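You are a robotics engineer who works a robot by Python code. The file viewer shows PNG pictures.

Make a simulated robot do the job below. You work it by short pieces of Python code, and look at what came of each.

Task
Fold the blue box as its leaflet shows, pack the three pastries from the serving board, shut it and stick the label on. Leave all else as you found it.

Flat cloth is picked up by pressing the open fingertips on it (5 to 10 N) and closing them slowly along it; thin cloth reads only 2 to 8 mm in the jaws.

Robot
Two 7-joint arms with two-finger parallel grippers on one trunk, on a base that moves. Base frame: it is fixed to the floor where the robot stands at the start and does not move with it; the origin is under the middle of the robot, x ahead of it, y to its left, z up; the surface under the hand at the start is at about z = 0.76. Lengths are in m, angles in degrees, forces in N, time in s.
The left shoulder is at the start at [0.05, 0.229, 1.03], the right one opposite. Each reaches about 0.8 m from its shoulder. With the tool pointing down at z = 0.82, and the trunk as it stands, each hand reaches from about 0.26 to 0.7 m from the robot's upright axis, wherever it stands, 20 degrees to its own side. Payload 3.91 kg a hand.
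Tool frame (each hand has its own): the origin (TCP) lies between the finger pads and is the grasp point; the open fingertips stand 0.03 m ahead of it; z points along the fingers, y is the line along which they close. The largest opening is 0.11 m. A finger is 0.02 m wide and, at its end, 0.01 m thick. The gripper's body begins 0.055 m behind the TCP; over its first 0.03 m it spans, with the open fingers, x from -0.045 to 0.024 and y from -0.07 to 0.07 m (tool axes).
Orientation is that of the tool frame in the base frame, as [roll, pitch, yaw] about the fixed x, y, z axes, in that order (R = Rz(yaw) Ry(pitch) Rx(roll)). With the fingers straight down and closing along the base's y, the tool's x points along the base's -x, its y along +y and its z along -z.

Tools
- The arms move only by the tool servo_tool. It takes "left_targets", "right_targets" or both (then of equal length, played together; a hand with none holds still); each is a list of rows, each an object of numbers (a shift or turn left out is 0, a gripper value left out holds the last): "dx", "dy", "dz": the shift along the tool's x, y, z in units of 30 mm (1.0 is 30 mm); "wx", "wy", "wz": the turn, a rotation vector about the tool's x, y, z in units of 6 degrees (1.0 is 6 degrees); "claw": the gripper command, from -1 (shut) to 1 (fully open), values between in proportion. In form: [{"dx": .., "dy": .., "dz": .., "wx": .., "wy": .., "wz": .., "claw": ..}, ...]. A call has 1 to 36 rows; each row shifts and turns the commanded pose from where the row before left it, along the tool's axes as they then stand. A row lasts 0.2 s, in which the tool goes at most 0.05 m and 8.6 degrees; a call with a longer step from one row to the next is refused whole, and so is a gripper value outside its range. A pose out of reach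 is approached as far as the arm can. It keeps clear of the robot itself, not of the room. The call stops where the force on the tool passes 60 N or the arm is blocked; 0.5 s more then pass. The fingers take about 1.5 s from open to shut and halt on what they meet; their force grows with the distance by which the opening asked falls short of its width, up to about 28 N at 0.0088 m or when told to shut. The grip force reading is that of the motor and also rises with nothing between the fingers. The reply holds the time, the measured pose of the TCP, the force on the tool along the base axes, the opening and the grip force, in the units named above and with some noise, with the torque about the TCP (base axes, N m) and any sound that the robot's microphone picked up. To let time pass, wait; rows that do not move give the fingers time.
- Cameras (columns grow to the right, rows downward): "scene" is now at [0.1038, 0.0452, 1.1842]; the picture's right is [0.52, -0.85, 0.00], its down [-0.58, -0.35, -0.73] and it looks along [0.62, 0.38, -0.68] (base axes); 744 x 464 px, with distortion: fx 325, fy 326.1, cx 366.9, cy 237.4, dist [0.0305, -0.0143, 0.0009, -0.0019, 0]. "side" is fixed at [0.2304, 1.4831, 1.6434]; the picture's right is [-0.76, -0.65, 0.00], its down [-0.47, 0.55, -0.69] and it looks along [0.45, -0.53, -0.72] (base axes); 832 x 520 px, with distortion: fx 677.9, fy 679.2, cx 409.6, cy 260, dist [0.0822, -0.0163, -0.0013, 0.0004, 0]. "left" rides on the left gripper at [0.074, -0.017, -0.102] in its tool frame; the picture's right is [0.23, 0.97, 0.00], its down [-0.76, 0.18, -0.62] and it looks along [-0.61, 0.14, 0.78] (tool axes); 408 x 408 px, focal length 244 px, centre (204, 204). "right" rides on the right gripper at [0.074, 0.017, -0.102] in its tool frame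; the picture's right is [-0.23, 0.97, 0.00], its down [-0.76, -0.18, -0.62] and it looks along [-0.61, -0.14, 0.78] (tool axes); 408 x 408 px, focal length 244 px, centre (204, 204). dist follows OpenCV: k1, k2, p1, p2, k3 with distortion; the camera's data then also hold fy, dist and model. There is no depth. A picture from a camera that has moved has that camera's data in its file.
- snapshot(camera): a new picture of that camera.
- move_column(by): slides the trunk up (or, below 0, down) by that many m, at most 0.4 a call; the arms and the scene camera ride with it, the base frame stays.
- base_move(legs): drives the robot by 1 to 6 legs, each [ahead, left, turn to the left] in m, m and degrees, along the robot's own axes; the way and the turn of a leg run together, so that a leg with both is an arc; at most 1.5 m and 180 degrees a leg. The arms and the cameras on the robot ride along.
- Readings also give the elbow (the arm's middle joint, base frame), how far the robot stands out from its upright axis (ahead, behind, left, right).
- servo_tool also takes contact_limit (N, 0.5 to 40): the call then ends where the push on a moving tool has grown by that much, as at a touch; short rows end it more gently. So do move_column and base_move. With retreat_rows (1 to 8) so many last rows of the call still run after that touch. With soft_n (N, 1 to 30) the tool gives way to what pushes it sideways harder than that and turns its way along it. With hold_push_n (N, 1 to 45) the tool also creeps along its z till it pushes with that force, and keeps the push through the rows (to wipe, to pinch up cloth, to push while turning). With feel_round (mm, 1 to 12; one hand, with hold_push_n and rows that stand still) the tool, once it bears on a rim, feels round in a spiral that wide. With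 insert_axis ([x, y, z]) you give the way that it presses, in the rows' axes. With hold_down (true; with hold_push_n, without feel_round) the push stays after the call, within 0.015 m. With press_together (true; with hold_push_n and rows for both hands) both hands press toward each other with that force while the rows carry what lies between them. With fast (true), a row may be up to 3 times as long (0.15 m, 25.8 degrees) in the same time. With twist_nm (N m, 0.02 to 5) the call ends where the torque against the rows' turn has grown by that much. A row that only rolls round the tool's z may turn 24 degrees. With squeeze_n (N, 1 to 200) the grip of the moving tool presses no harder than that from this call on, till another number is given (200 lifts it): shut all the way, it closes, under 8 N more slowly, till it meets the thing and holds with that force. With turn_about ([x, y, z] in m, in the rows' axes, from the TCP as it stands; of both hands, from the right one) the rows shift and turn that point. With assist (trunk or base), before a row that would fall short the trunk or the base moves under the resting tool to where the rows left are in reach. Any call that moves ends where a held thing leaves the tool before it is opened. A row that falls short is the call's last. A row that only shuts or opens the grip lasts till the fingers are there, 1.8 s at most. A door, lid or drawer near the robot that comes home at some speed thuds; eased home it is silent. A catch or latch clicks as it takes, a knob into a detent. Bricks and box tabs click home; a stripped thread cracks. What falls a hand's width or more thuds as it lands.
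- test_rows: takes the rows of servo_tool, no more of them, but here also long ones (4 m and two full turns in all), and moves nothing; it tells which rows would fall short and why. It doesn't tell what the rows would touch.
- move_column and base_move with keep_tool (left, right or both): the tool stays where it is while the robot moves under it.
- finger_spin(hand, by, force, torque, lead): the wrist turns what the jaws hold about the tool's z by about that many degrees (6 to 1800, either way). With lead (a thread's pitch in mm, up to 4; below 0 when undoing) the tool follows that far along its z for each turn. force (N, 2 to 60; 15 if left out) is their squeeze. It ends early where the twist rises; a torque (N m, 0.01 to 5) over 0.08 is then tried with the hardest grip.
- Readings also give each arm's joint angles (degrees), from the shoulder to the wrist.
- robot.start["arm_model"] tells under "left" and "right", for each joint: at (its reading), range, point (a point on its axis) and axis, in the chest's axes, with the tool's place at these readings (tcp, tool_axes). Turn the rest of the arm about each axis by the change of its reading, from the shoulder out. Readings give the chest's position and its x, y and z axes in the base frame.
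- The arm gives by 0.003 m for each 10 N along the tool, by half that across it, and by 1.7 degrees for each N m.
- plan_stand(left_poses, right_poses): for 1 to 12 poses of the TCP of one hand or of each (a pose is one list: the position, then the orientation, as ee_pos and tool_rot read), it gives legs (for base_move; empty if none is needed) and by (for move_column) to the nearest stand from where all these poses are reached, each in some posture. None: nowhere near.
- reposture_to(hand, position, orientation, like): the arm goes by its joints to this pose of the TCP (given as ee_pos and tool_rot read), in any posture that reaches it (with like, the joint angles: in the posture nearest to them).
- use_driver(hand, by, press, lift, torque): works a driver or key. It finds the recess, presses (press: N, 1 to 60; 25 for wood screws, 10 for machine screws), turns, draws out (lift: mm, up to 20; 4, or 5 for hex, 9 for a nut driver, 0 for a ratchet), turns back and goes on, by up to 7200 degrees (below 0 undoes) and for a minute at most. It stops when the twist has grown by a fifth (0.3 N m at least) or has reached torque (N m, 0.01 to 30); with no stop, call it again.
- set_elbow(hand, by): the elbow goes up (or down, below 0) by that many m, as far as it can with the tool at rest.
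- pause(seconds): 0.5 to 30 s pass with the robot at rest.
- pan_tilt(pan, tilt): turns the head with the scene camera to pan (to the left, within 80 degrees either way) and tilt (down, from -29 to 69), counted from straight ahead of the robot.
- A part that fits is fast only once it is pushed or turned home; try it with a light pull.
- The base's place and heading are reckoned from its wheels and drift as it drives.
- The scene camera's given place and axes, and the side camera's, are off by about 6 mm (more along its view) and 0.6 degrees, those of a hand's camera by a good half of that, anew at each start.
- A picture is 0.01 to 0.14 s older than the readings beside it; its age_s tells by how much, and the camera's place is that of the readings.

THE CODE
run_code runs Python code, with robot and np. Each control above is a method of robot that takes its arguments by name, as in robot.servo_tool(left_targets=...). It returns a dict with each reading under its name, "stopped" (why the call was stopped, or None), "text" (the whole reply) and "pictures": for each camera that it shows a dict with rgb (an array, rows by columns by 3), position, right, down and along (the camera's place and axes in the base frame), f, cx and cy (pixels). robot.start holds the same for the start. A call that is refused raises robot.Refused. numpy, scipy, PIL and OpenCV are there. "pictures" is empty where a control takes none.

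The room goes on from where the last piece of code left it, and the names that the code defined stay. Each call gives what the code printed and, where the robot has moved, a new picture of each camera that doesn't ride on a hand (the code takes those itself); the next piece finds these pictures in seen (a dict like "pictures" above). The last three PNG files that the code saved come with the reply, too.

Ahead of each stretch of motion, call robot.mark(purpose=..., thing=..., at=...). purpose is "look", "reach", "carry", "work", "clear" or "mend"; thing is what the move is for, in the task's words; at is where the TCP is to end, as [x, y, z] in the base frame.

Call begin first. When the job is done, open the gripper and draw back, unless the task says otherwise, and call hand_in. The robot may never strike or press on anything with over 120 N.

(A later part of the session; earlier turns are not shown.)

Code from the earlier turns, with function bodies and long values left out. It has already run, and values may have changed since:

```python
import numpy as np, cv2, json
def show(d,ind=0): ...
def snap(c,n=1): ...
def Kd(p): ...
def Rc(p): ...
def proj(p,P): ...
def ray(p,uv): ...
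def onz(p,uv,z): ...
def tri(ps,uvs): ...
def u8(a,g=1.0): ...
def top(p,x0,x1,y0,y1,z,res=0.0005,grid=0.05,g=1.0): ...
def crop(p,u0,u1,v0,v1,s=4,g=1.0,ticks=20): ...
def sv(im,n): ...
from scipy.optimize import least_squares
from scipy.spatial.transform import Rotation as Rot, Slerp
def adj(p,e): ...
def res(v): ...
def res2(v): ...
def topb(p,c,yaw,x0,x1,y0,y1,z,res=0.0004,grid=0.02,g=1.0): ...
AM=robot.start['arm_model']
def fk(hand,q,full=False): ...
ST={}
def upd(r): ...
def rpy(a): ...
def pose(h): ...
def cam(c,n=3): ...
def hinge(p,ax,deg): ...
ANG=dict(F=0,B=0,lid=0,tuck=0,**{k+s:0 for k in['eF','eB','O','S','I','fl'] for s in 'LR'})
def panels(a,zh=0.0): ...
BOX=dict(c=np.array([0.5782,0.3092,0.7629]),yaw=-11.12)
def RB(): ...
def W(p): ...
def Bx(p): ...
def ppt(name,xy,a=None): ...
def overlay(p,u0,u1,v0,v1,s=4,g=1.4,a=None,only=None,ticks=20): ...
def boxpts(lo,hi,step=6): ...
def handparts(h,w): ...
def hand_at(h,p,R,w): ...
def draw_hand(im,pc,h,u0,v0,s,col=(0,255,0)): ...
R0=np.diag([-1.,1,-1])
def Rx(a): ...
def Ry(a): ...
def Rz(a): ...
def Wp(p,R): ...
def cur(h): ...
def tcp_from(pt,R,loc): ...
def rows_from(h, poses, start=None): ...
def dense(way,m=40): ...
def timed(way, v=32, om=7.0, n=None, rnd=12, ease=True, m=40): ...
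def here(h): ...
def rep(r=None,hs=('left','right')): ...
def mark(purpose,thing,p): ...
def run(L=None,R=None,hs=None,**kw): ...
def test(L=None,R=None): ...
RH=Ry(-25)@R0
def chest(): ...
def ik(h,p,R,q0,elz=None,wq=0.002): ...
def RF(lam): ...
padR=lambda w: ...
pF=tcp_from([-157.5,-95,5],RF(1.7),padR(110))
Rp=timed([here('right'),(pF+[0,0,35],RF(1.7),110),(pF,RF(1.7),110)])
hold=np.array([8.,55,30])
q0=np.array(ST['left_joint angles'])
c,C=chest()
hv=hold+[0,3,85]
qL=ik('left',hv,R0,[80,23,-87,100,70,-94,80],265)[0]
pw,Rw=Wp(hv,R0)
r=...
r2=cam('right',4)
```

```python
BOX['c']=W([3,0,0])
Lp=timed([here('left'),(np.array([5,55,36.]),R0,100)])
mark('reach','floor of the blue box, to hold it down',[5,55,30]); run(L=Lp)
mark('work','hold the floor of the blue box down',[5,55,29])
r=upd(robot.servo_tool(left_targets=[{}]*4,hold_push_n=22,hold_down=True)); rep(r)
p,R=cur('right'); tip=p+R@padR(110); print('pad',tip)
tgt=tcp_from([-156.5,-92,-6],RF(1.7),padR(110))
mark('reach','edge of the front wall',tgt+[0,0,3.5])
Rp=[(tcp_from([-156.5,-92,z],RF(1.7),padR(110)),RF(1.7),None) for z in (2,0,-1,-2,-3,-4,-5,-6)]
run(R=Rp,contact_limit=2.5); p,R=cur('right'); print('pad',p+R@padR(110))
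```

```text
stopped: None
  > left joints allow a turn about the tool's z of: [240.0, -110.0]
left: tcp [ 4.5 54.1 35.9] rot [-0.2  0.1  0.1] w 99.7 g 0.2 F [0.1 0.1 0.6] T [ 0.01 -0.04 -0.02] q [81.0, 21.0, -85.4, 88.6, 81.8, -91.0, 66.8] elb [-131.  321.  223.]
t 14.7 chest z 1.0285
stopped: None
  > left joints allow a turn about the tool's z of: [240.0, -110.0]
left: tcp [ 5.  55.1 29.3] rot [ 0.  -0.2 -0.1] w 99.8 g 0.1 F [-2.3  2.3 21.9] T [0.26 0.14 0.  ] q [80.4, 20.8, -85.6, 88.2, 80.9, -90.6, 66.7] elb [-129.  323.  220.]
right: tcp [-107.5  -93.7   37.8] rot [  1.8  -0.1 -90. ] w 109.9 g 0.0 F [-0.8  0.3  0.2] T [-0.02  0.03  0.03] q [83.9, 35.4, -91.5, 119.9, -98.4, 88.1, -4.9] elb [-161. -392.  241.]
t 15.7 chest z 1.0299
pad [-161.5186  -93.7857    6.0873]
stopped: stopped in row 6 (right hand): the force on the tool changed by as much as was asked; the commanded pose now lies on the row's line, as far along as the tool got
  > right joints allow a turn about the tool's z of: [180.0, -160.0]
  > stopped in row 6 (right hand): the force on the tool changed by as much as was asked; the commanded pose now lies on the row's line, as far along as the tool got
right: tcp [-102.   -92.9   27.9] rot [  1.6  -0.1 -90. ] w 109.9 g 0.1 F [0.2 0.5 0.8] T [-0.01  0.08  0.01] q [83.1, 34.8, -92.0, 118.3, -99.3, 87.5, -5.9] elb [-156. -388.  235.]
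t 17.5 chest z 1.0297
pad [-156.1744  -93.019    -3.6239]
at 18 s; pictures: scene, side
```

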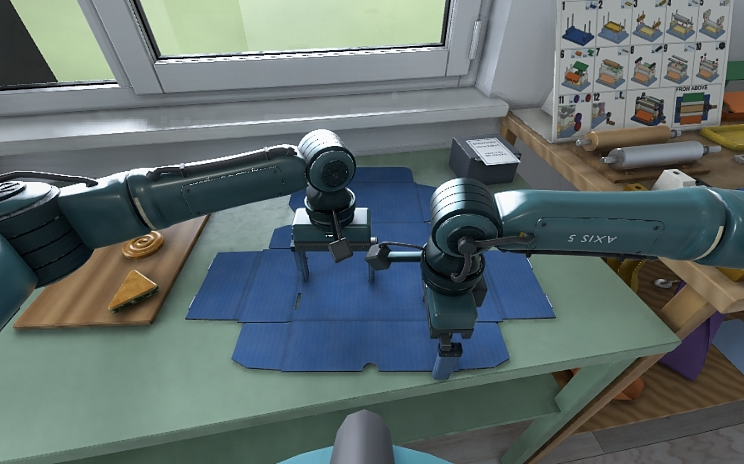

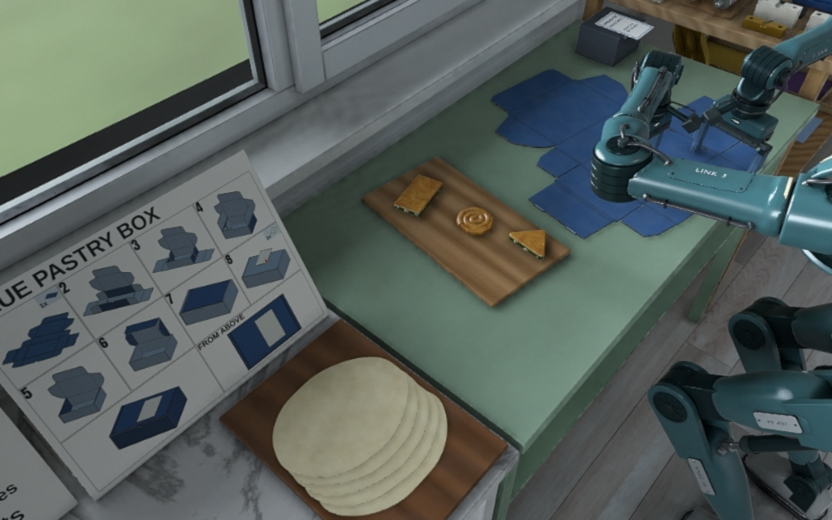

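```python
BOX['c']=W([0,0,-0.5])
def padpos(h,loc): p,R=cur(h); return p+R@np.array(loc,float)
def fmean(h,n=8):
    F=[];T=[];P=[]
    for i in range(n):
        r=upd(robot.snapshot(camera=h)) 
        if h+'_ft_force' in r: F.append(r[h+'_ft_force']);T.append(r[h+'_torque']);P.append(r[h+'_ee_pos'])
    if not F: print('no readings in snapshot',list(r)); return
    ST[h+'_ee_pos']=list(np.mean(P,0))
    return np.round(RB().T@np.mean(F,0),2),np.round(RB().T@np.mean(T,0),3)
print(fmean('right'))
p,R=cur('right')
mark('work','lift the front wall by its edge',p+[4,0,0])
run(R=[(p+[0.6*i,0,0],R,None) for i in range(1,13)],contact_limit=5); print(padpos('right',padR(110)),fmean('right'))
sv(overlay(cam('right',3),40,240,80,260,5),'b.png')
```

```text
no readings in snapshot ['stopped', 'text', 'taken', 'pictures']
None
stopped: stopped in row 9 (right hand): the force on the tool changed by as much as was asked; the commanded pose now lies on the row's line, as far along as the tool got
  > right joints allow a turn about the tool's z of: [180.0, -160.0]
  > stopped in row 9 (right hand): the force on the tool changed by as much as was asked; the commanded pose now lies on the row's line, as far along as the tool got
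right: tcp [-99.4 -93.9  28.4] rot [  1.5   0.  -90. ] w 109.9 g 0.0 F [-0.4 -0.7  1. ] T [0.   0.05 0.03] q [83.1, 34.8, -91.9, 117.9, -99.1, 87.5, -6.4] elb [-156. -388.  235.]
t 19.7 chest z 1.0297
no readings in snapshot ['stopped', 'text', 'taken', 'pictures']
[-153.6044  -93.8748   -3.0295] None
at 20 s; pictures: scene, side, b.png
```

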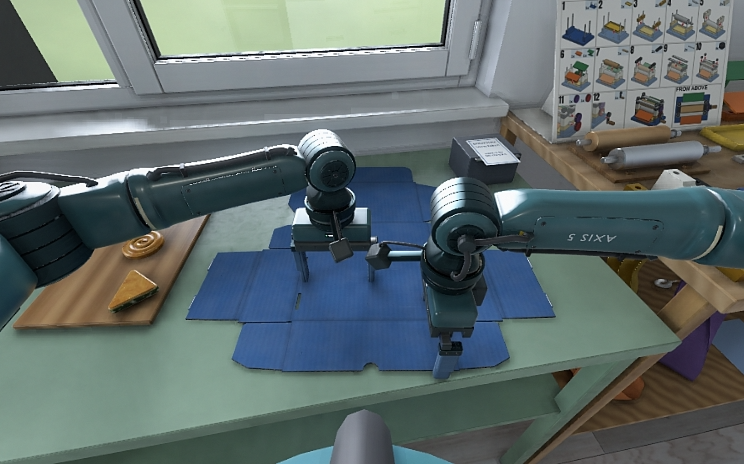

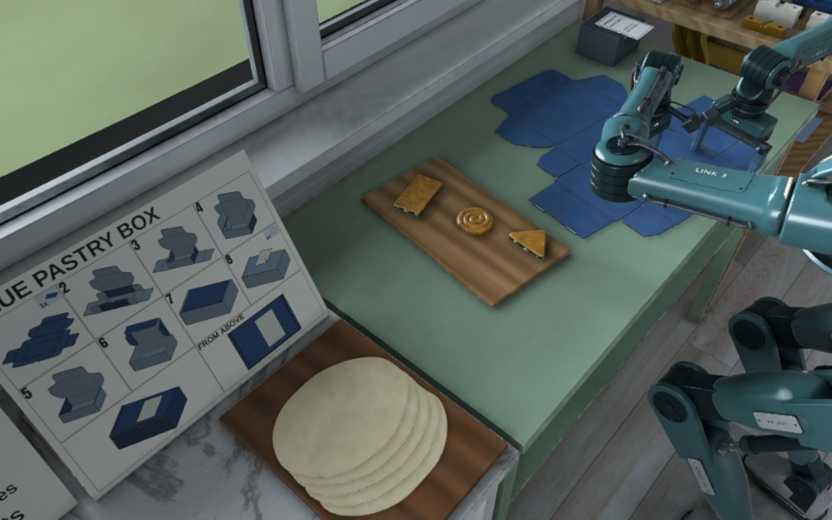

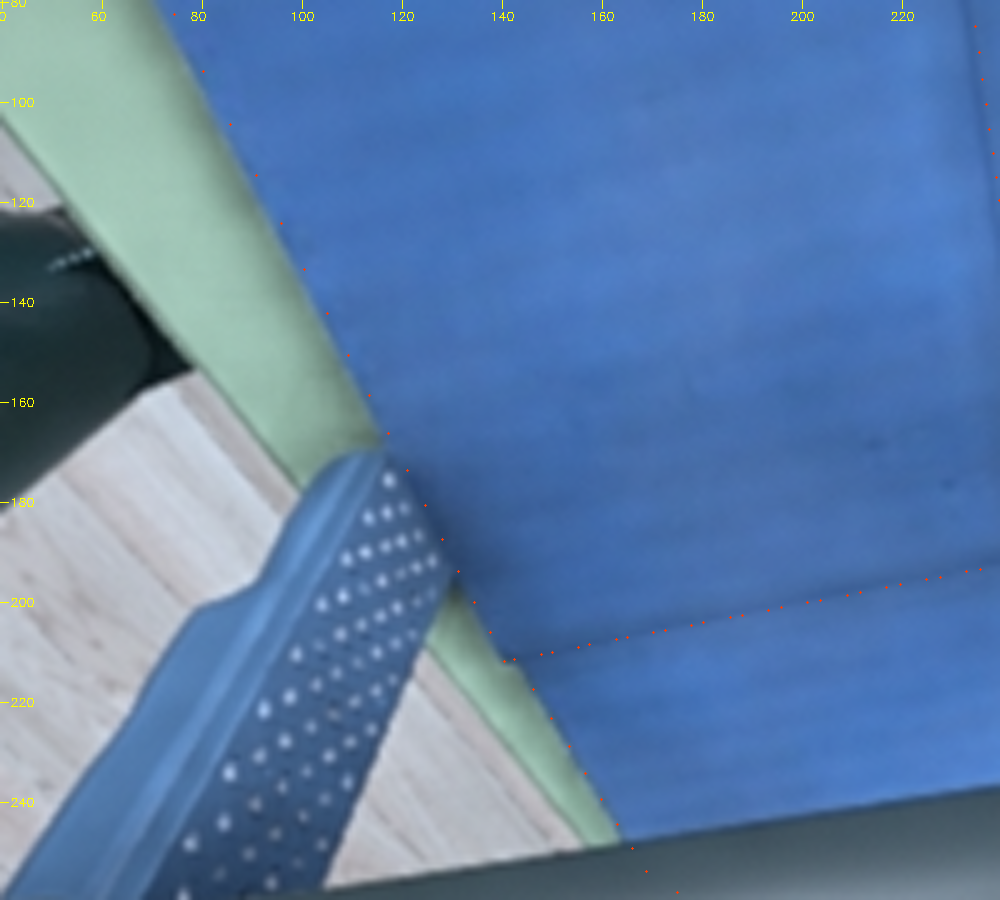

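```python
CMD={}
def cmd(h):
    if h in CMD: return Bx(CMD[h][0]),RB().T@CMD[h][1]
    return cur(h)
def rows_from(h,poses,start=None):
    p,R=start if start is not None else cmd(h); out=[]
    for q,Q,w in poses:
        d=R.T@(np.asarray(q,float)-p)/30.; v=np.degrees(Rot.from_matrix(R.T@Q).as_rotvec())/6
        row=dict(dx=float(d[0]),dy=float(d[1]),dz=float(d[2]),wx=float(v[0]),wy=float(v[1]),wz=float(v[2]))
        row={k:(0.0 if abs(x)<1e-7 else x) for k,x in row.items()}
        if w is not None: row['claw']=float(np.clip(w/55.-1,-1,1))
        out.append(row); p,R=np.asarray(q,float),Q
    return out
def run(L=None,R=None,hs=None,**kw):
    a={}
    if L is not None: a['left_targets']=rows_from('left',L)
    if R is not None: a['right_targets']=rows_from('right',R)
    r=upd(robot.servo_tool(**a,**kw))
    for h,x in(('left',L),('right',R)):
        if x is None: continue
        if r.get('stopped') or 'hold_push_n' in kw or 'soft_n' in kw or 'short' in r['text']: CMD.pop(h,None)
        else:
            CMD[h]=Wp(x[-1][0],x[-1][1]); print(h,'meas-cmd',np.round(cur(h)[0]-x[-1][0],1))
    rep(r,hs or [h for h,x in(('left',L),('right',R)) if x is not None]); return r
def still(path,n=3): return path+[(path[-1][0],path[-1][1],None)]*n
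def Farc(phi,r,y=-93.5,zh=-1.5):
    return np.array([-77,y,zh])+Ry(phi)@np.array([-r,0,-1.5])
def Fpose(phi,r,lam,w=110): return (tcp_from(Farc(phi,r),RF(lam),padR(w)),RF(lam),None)
path=[Fpose(0,75.4,1.6),Fpose(0,74.6,1.6)]+[Fpose(ph,74.6,lam) for ph,lam in[(2,1.6),(6,2),(11,3),(16,5),(21,7),(26,9),(30,10)]]
mark('work','fold the front wall up',path[-1][0])
run(R=still(path),hs=['left','right']); print(padpos('right',padR(110)),Farc(30,74.6))
ANG['F']=30
sv(overlay(cam('right',1),0,300,60,290,4),'b.png')
```

```text
right meas-cmd [0.4 0.1 0.9]
stopped: None
  > right joints allow a turn about the tool's z of: [180.0, -170.0]
left: tcp [ 5.6 55.  29.7] rot [-0.  -0.1  0.1] w 99.8 g 0.4 F [-3.5  2.3 22.4] T [0.21 0.15 0.09] q [80.4, 20.7, -85.6, 88.1, 80.9, -90.7, 66.8] elb [-129.  323.  217.]
right: tcp [-93.  -93.4  74.5] rot [ 10.2   0.1 -90.1] w 109.9 g 0.1 F [-0.4 -0.1 -0.1] T [0.02 0.01 0.03] q [87.9, 35.8, -89.2, 123.3, -101.7, 90.0, -2.2] elb [-157. -389.  255.]
t 22.8 chest z 1.0297
[-141.7925  -93.2698   35.2345] [-142.3555  -93.5      34.501 ]
at 23 s; pictures: scene, side, b.png
```

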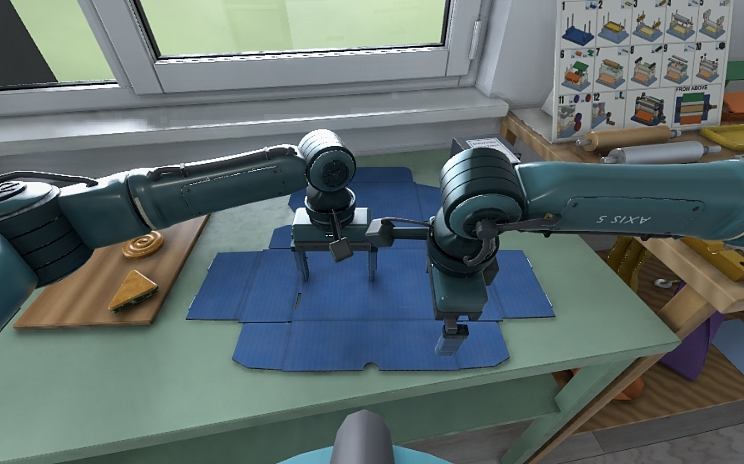

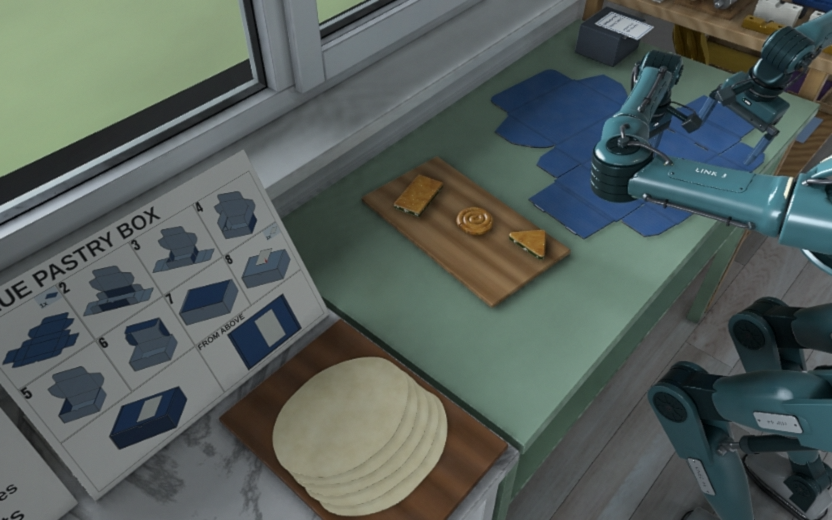

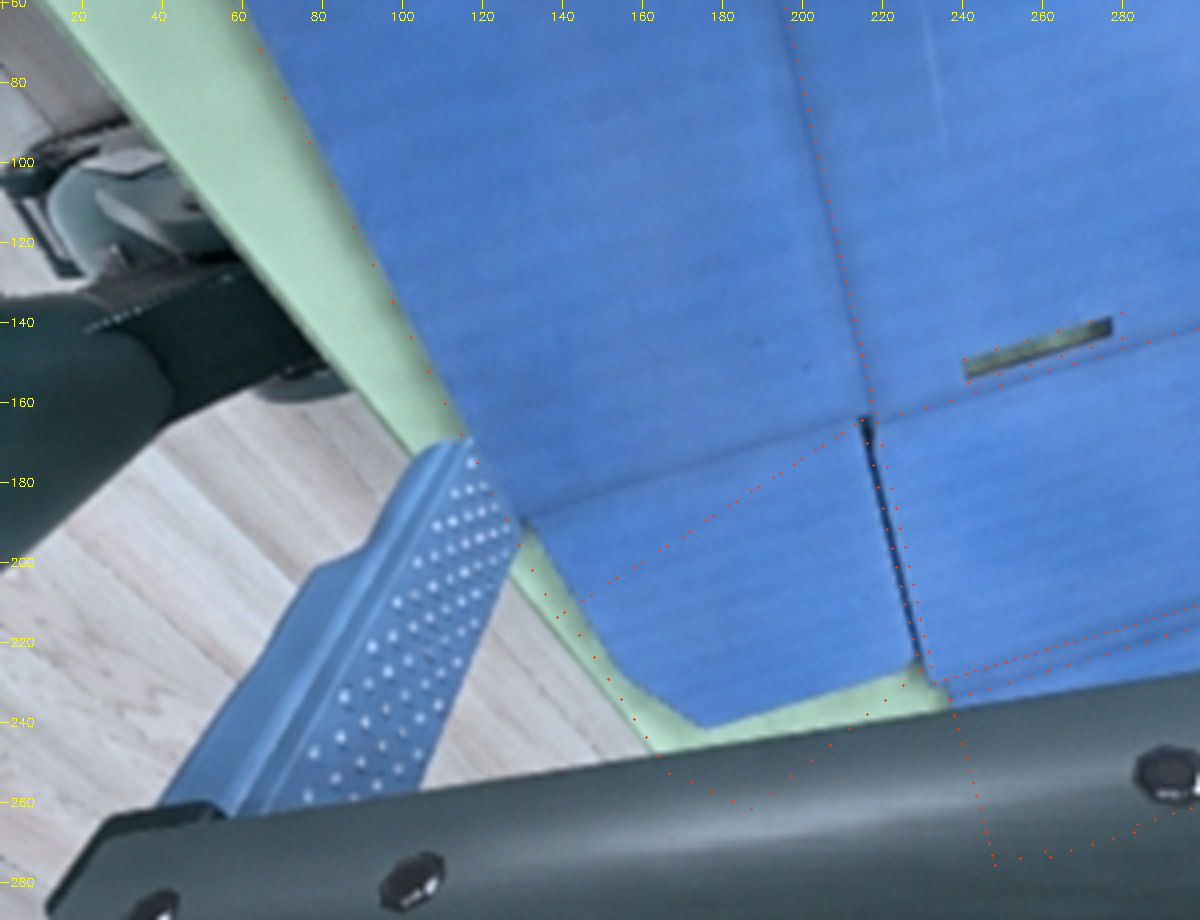

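```python
ANG['F']=0
def Fp(x,z,lam,w=110,y=-92): return (tcp_from([x,y,z],RF(lam),padR(w)),RF(lam),None)
path=[Fp(-146,28,8),Fp(-153,16,5),Fp(-157,5,2),Fp(-157,-1,1.6),Fp(-156.5,-3.3,1.6),Fp(-155,-3.5,1.6),Fp(-153,-3.5,1.6),Fp(-151.5,-3.5,1.6),Fp(-150.3,-3.5,1.6)]
mark('mend','edge of the front wall',path[-1][0])
run(R=still(path,4),hs=['left','right']); print(padpos('right',padR(110)))
sv(overlay(cam('right',1),40,240,80,260,5),'b.png')
```

```text
right meas-cmd [-2.6 -0.4 -0. ]
stopped: None
  > right joints allow a turn about the tool's z of: [180.0, -160.0]
left: tcp [ 5.5 53.3 30.5] rot [-0.  -0.2  0.2] w 99.7 g 0.0 F [-1.3  2.4 22.7] T [0.26 0.1  0.15] q [80.4, 20.7, -85.6, 88.0, 80.9, -90.6, 66.8] elb [-129.  323.  217.]
right: tcp [-98.8 -92.4  28. ] rot [  1.4   0.  -89.8] w 109.9 g 0.1 F [-6.8 -1.8  2.2] T [-0.06  0.09  0.07] q [82.5, 34.5, -91.4, 117.4, -99.2, 87.8, -6.6] elb [-155. -386.  232.]
t 25.5 chest z 1.0297
[-153.0264  -92.615    -3.3348]
at 26 s; pictures: scene, side, b.png
```

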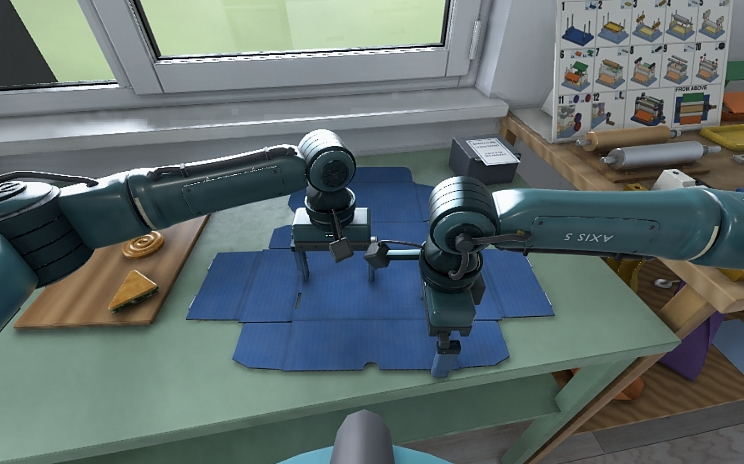

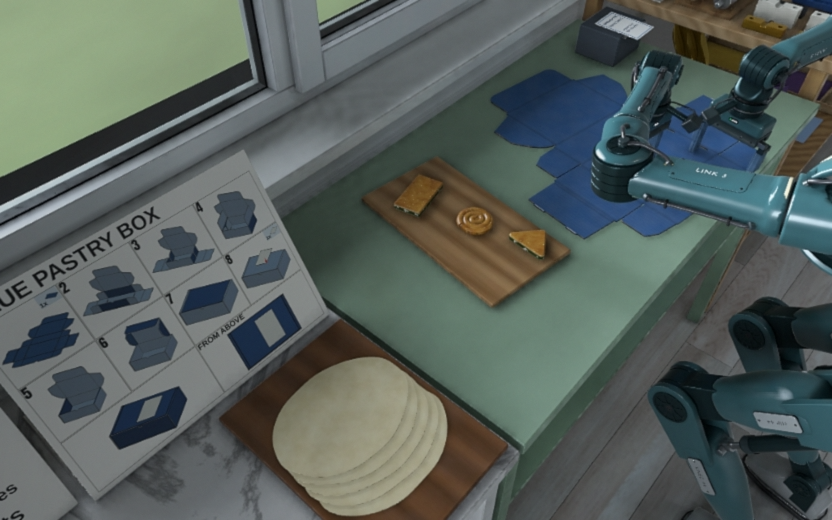

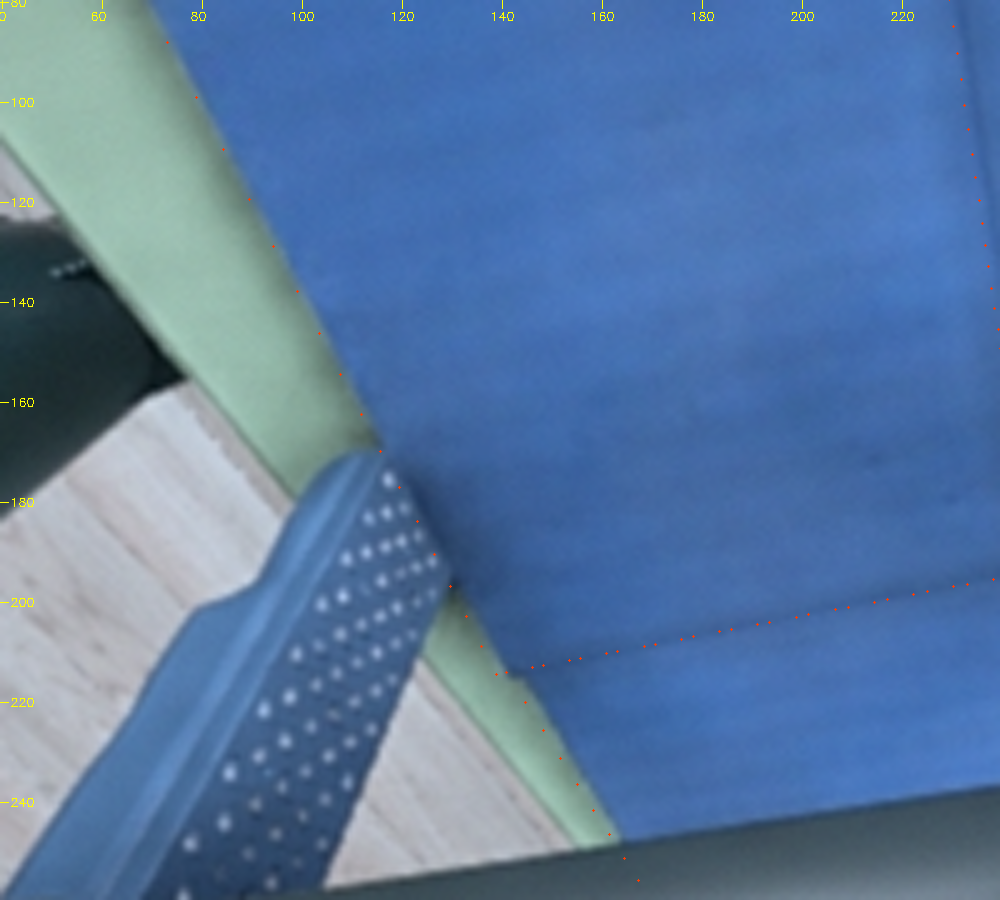

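```python
path=[Fp(-150.0,-2.5,1.6),Fp(-149.9,-0.5,1.6),Fp(-149.8,1.5,1.6)]
mark('work','fold the front wall up',path[-1][0])
run(R=still(path,3),hs=['left','right']); print(padpos('right',padR(110)))
sv(overlay(cam('right',1),40,240,80,260,5),'b.png')
```

```text
right meas-cmd [-3.  -1.  -0.7]
stopped: None
  > right joints allow a turn about the tool's z of: [180.0, -160.0]
left: tcp [ 5.8 53.3 30.5] rot [ 0.1 -0.3  0.2] w 99.7 g 0.0 F [-0.3  1.3 23.2] T [0.25 0.09 0.21] q [80.4, 20.7, -85.6, 88.0, 80.8, -90.6, 66.9] elb [-129.  323.  217.]
right: tcp [-98.7 -93.   32.3] rot [  1.3   0.  -89.8] w 109.9 g 0.1 F [-5.9 -1.1 -0.5] T [-0.    0.12  0.1 ] q [82.9, 34.6, -91.0, 117.4, -98.7, 88.1, -6.8] elb [-157. -387.  235.]
t 26.8 chest z 1.0297
[-152.9653  -93.204     1.0599]
at 27 s; pictures: scene, side, b.png
```

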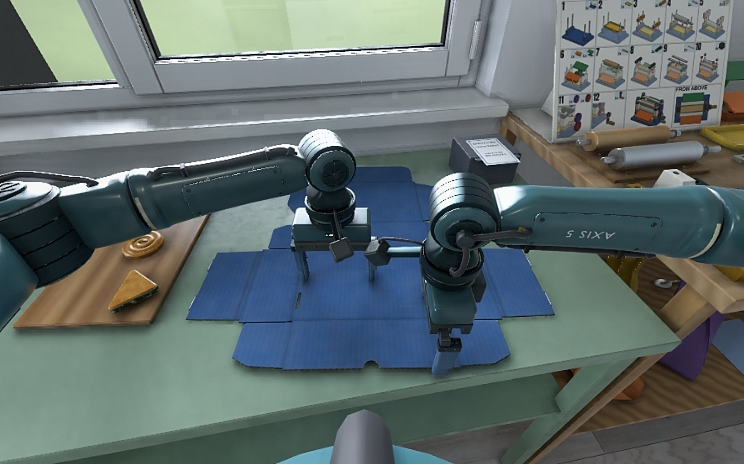

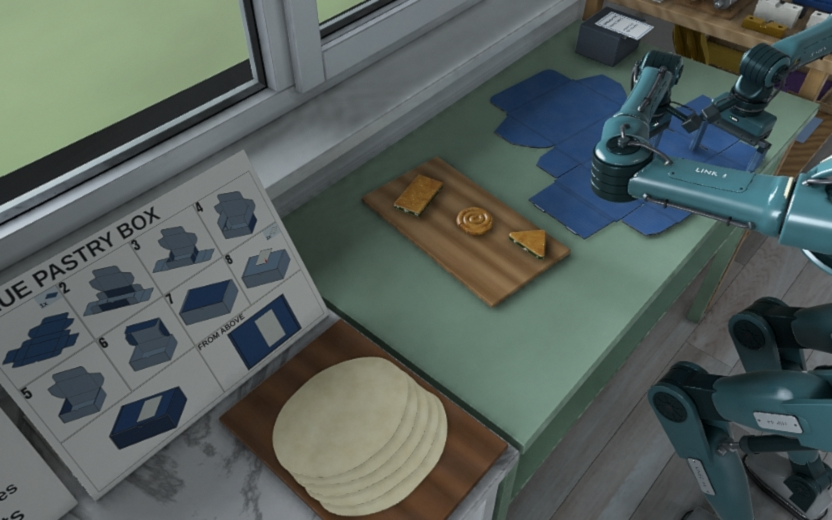

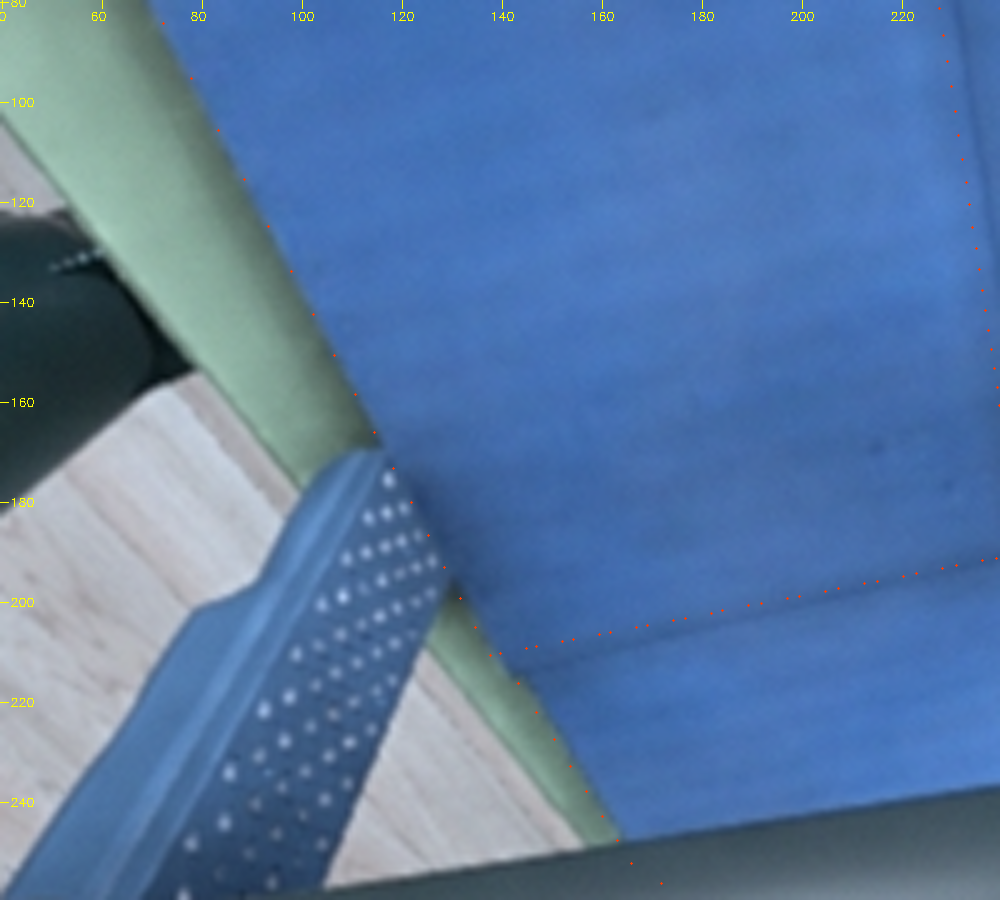

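```python
def Fpose(phi,r,lam,w=110): return (tcp_from(Farc(phi,r,y=-92),RF(lam),padR(w)),RF(lam),None)
path=[Fpose(ph,72.5,lam) for ph,lam in[(5,1.6),(8,1.6),(11,1.6),(14,1.6),(17,1.6),(20,1.6)]]
mark('work','fold the front wall up',path[-1][0])
run(R=still(path,3),hs=['right']); t=padpos('right',padR(110)); print(t,np.hypot(t[0]+77,t[2]+1.5))
ANG['F']=20
sv(overlay(cam('right',1),40,240,80,260,5),'b.png')
```

```text
right meas-cmd [0.2 0.3 0.1]
stopped: None
  > right joints allow a turn about the tool's z of: [180.0, -160.0]
right: tcp [-91.3 -91.7  53.5] rot [  1.8   0.1 -90.1] w 109.9 g 0.2 F [ 0.1 -0.1  0.3] T [ 0.02 -0.02  0.  ] q [84.9, 34.6, -89.2, 116.7, -96.4, 89.7, -7.5] elb [-156. -386.  245.]
t 28.7 chest z 1.0297
[-145.2931  -91.6144   21.7873] 72.15431582367005
at 29 s; pictures: scene, side, b.png
```

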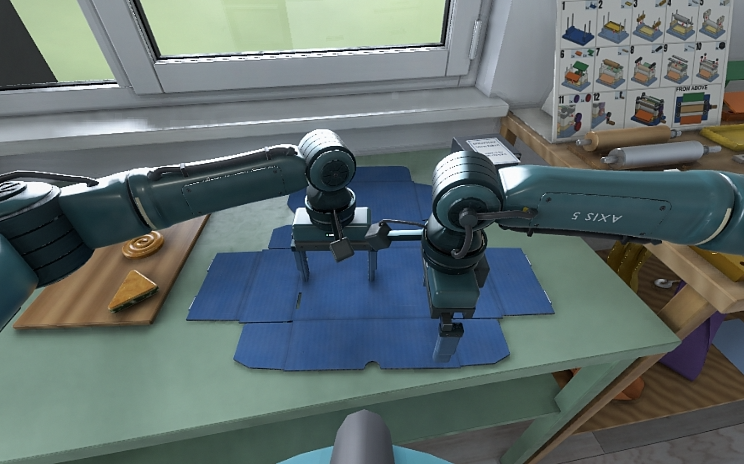

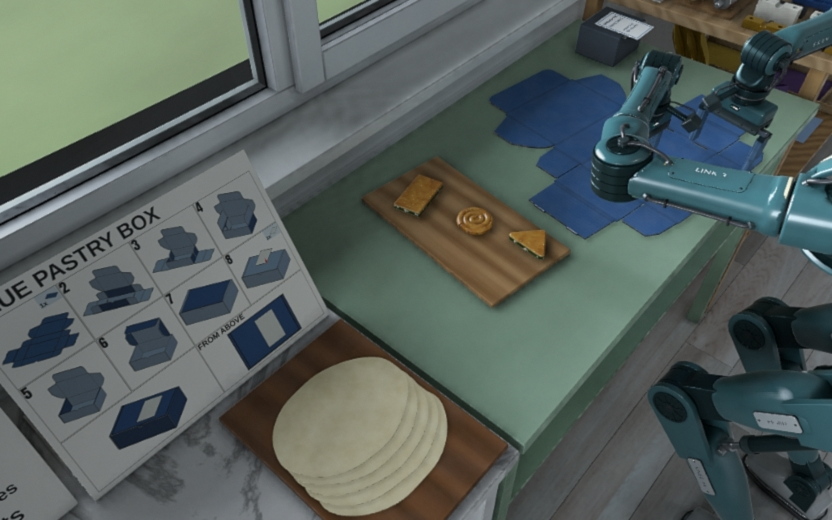

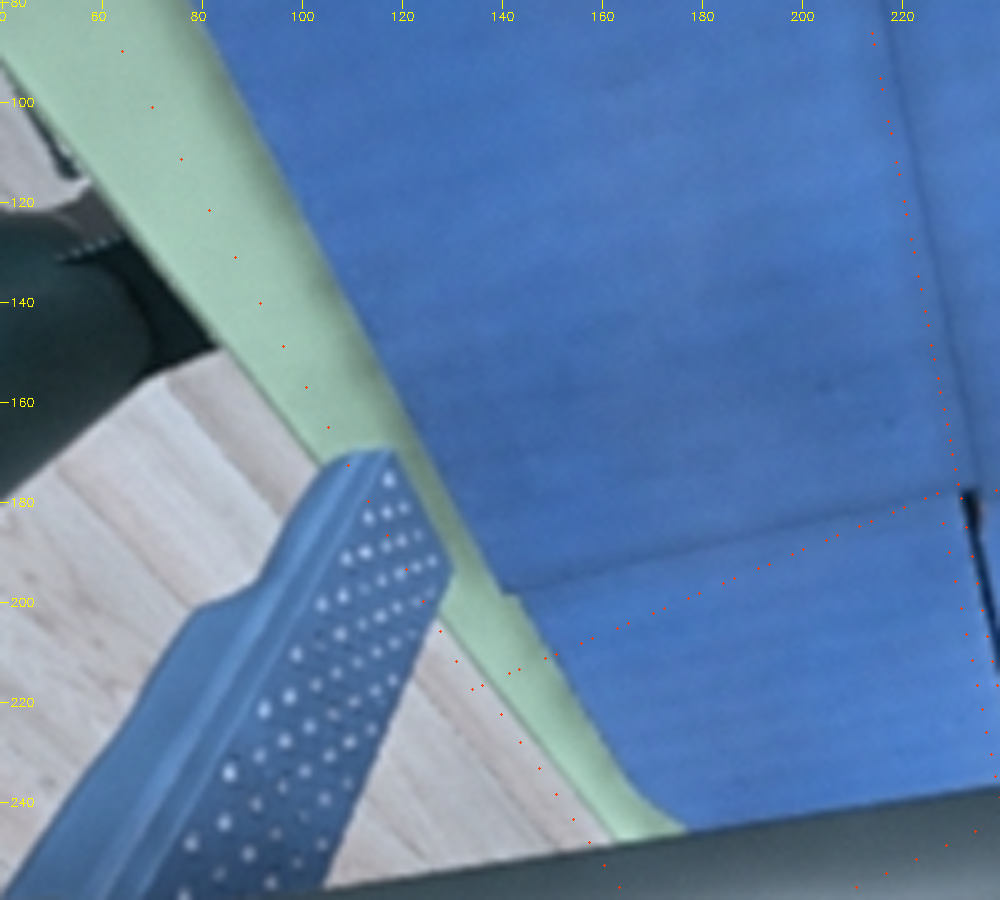

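```python
ANG['F']=0
p,R=cur('left'); CMD.pop('left',None)
path=timed([(p,R,100),(p+[-38,-20,0],R,100)],v=9)
path=[(a,b,None) for a,b,c in path]
mark('carry','blue box blank, front wall over the table edge',path[-1][0])
run(L=still(path,1),hold_push_n=12,hs=['left','right'])
sc=cam('scene',4); rr=cam('right',2); ll=cam('left',2)
BOX['c']=W([-36.5,-20,0])
sv(overlay(sc,190,610,160,420,3),'a.png'); sv(overlay(rr,0,408,0,290,3),'b.png'); sv(overlay(ll,0,408,0,290,3),'c.png')
```

```text
stopped: None
  > left joints allow a turn about the tool's z of: [240.0, -100.0]
left: tcp [-30.5  35.8  30.8] rot [ 0.  -0.3 -0.1] w 99.8 g 0.0 F [ 3.4  1.7 10.9] T [ 0.13 -0.02 -0.04] q [79.6, 20.3, -85.6, 95.6, 80.0, -91.6, 74.4] elb [-133.  320.  214.]
right: tcp [-90.9 -91.7  53.4] rot [  1.7   0.2 -90.1] w 109.9 g 0.1 F [ 0.1 -0.5  0.6] T [0.01 0.03 0.03] q [84.9, 34.6, -89.1, 116.7, -96.3, 89.8, -7.4] elb [-156. -386.  245.]
t 30.7 chest z 1.0296
at 31 s; pictures: scene, side, a.png, b.png, c.png
```

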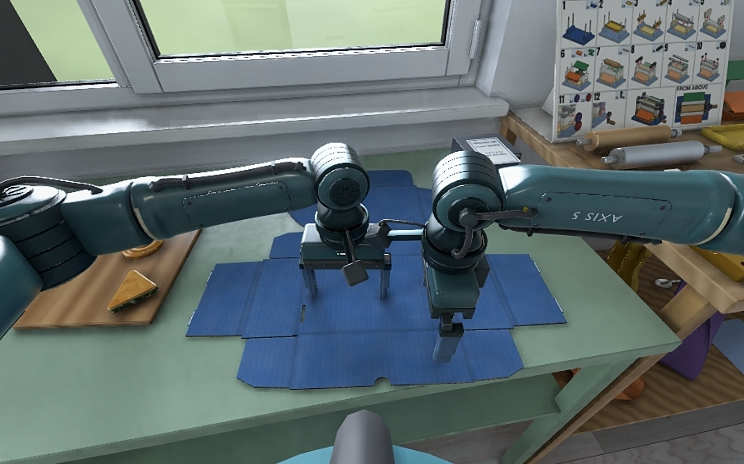

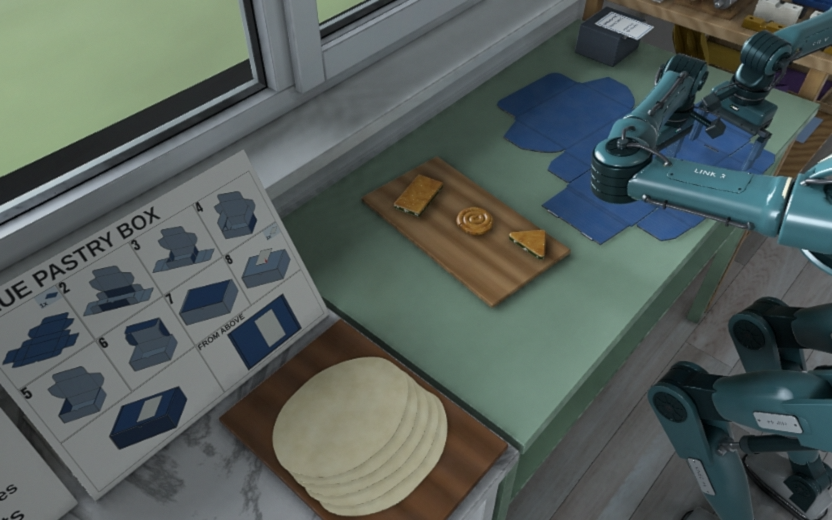

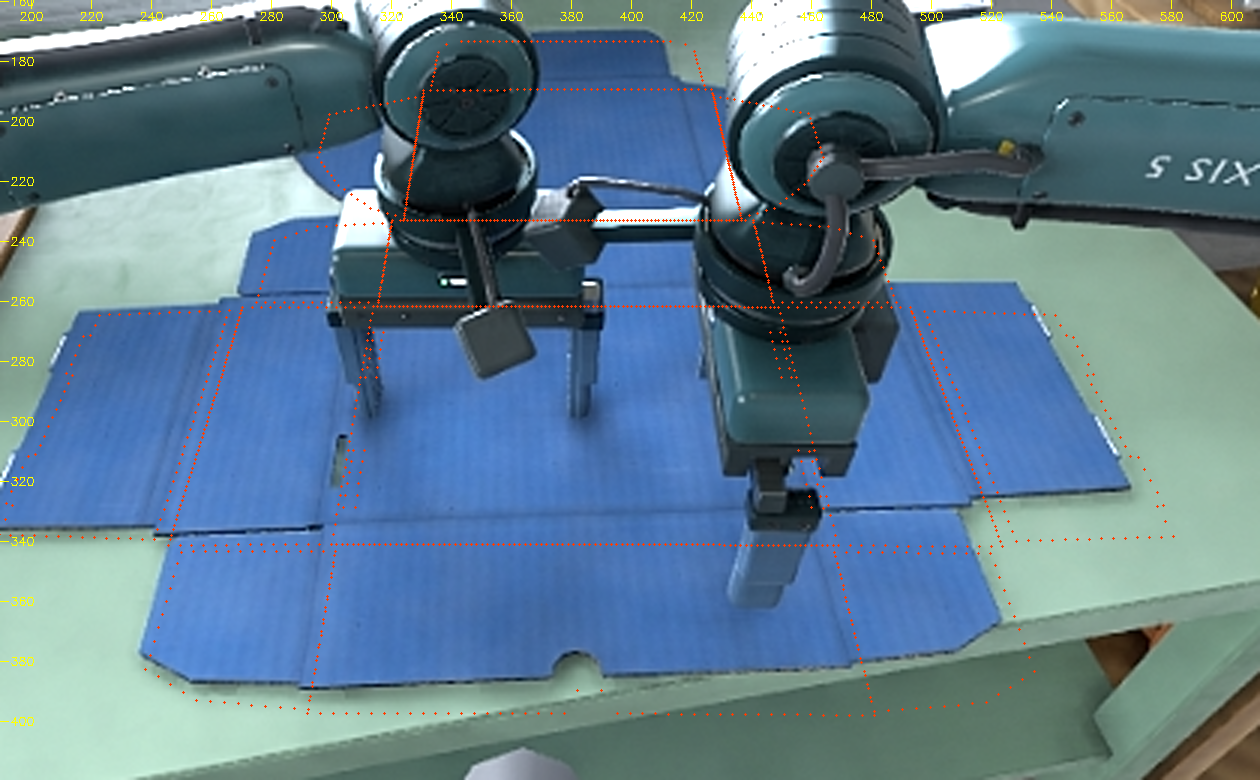

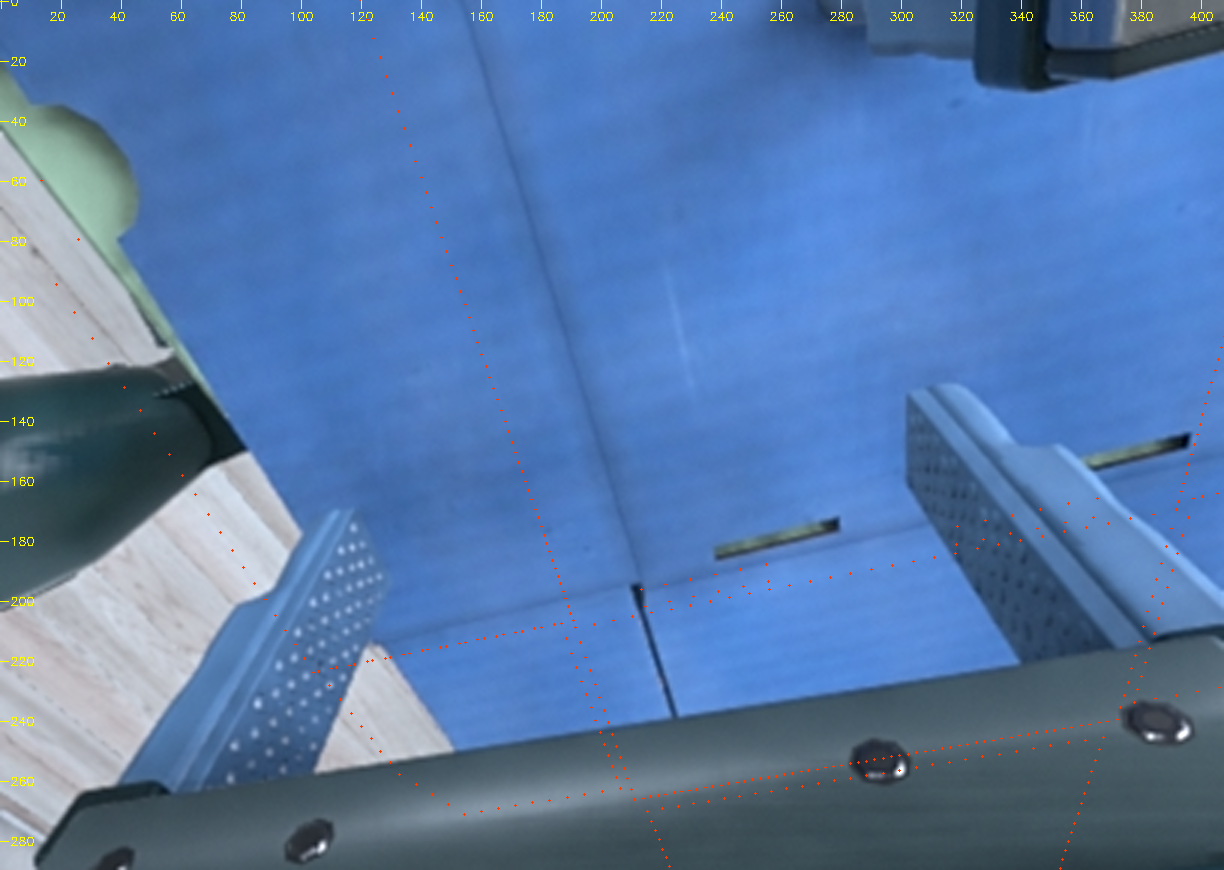

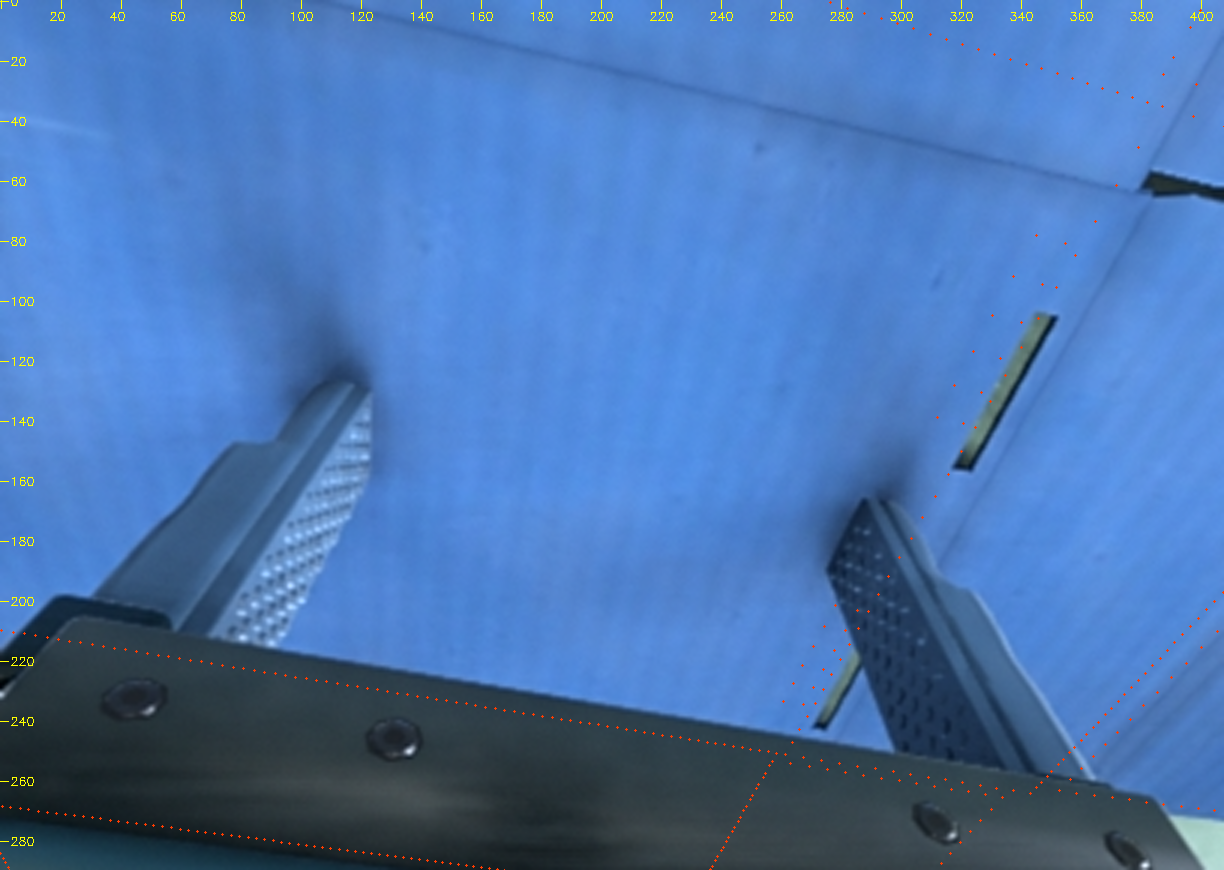

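```python
def fitbox(obs,angs=(),posefree=True,apply=True,pri=None):
    # obs: (cam,(u,v),panel,(x,y)[,sigma])
    c0,y0=BOX['c'].copy(),BOX['yaw']; a0=dict(ANG); R_=RB()
    def setv(v):
        if posefree: BOX['c']=c0+R_@np.array([v[0],v[1],0])*1e-3; BOX['yaw']=y0+v[2]
        for i,k in enumerate(angs): ANG[k]=a0[k]+v[3+i]
    def f(v):
        setv(v); PN=panels(ANG); r=[]
        for o in obs:
            P=(PN[o[2]][0]@np.array([o[3][0],o[3][1],o[3][2] if len(o[3])>2 else 0,1.]))[:3]
            r+=list((proj(o[0],W(P))[0]-np.array(o[1]))/(o[4] if len(o)>4 else 1))
        return np.r_[r,v[:3]*(pri or 1e-3),v[3:]*1e-3]
    s=least_squares(f,np.zeros(3+len(angs))); f(s.x)
    print('shift',np.round(s.x[:3],1),{k:round(ANG[k],1) for k in angs},'res',np.round(s.fun[:2*len(obs)],1))
    if not apply: BOX['c'],BOX['yaw']=c0,y0; ANG.update(a0)
def px(x,y,u0=0,v0=0,s=3): return (u0+(x+.5)/s-.5,v0+(y+.5)/s-.5)
oh=[(rr,px(777,539),'base',(-40.5,-114.5)),(rr,px(637,586),'base',(-78,-117.5)),(ll,px(1005,392),'base',(-40.5,114.5)),(ll,px(1147,180),'base',(-78,117.5))]
os_=[(sc,px(300,688,190,160),'F',(-153.5,117.5)),(sc,px(852,664,190,160),'F',(-153.5,-117.5)),(sc,px(1131,487,190,160),'IR',(-71,-279)),(sc,px(1017,283,190,160),'IR',(71,-279)),(sc,px(79,312,190,160),'IL',(71,279))]
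fitbox(os_,apply=False); fitbox(oh[:2],apply=False,pri=0.02); fitbox(oh[2:],apply=False,pri=0.02); fitbox(oh)
print(BOX); rep()
te=Bx(onz(rr,[px(0,125),px(170,350),px(215,390)],BOX['c'][2]-0.003)); print('table edge',te)
print('table edge scene',Bx(onz(sc,[(678,342),(240,419),(0,463)],BOX['c'][2]-0.003)))
print('F edge',Bx(onz(rr,[px(120,240),px(305,535),px(372,643)],BOX['c'][2])))
```

```text
shift [15.  10.5  2.3] {} res [ 0.5 -0.1  0.1  0.7 -0.   0.1 -0.8 -0.2 -0.  -0.6]
shift [11.6 12.4  4.1] {} res [-0.1  0.   0.1 -0. ]
shift [11.6  8.2  1. ] {} res [-0.4  1.2  0.3 -0.8]
shift [14.9 10.3  2.6] {} res [ 0.2  1.3  0.   0.2  0.9  1.7 -0.  -0.8]
{'c': array([0.5581, 0.3033, 0.7624]), 'yaw': np.float64(-8.523974300658317)}
left: tcp [-6.8 45.8 30.8] rot [ 0.  -0.3 -2.7] w 99.8 g 0.0 F [ 3.5  1.5 10.9] T [ 0.12 -0.02 -0.04] q [79.6, 20.3, -85.6, 95.6, 80.0, -91.6, 74.4] elb [-96. 334. 214.]
right: tcp [-72.9 -78.7  53.4] rot [  1.7   0.2 -92.7] w 109.9 g 0.1 F [ 0.1 -0.5  0.6] T [0.02 0.03 0.03] q [84.9, 34.6, -89.1, 116.7, -96.3, 89.8, -7.4] elb [-151. -369.  245.]
t 30.7 chest z 1.0296
table edge [[-161.7088   11.1646   -3.    ]
 [-157.8043  -31.2859   -3.    ]
 [-153.8756  -41.4784   -3.    ]]
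table edge scene [[-107.8292 -420.8992   -3.    ]
 [-183.8691  173.9818   -3.    ]
 [-217.231   426.0518   -3.    ]]
F edge [[-151.9641  -10.3449    0.    ]
 [-152.5686  -78.8019    0.    ]
 [-153.0806 -115.1051    0.    ]]
at 31 s; pictures: none, as the robot has not moved
```

```python
p,R=cur('left'); CMD.pop('left',None)
path=[(p+[0,0,-1.5],R,None)]+[(a,b,None) for a,b,c in timed([(p+[0,0,-1.5],R,100),(p+[-26,-4,-1.5],R,100)],v=7)]
mark('carry','blue box blank, front wall over the table edge',path[-1][0])
run(L=still(path,2),hs=['left'])
BOX['c']=W([-25,-4,0])
sc=cam('scene',4); rr=cam('right',2); ll=cam('left',2)
sv(overlay(sc,170,610,220,420,3),'a.png'); sv(overlay(ll,200,408,0,290,3),'c.png')
```

```text
stopped: None
  > left hand out of reach, approached as far as the arm can: row 5 (row 5: the arm would meet the other arm; short by 0.005 m and 0.0 degrees)
  > left joints allow a turn about the tool's z of: [250.0, -100.0]
left: tcp [-16.3  43.9  31.1] rot [-0.1 -0.6 -2.8] w 99.7 g 0.0 F [ 6.1  1.7 15.9] T [ 0.25 -0.08 -0.13] q [79.3, 20.4, -85.6, 97.8, 79.6, -91.8, 76.5] elb [-96. 334. 214.]
t 31.9 chest z 1.0297
at 32 s; pictures: scene, side, a.png, c.png
```

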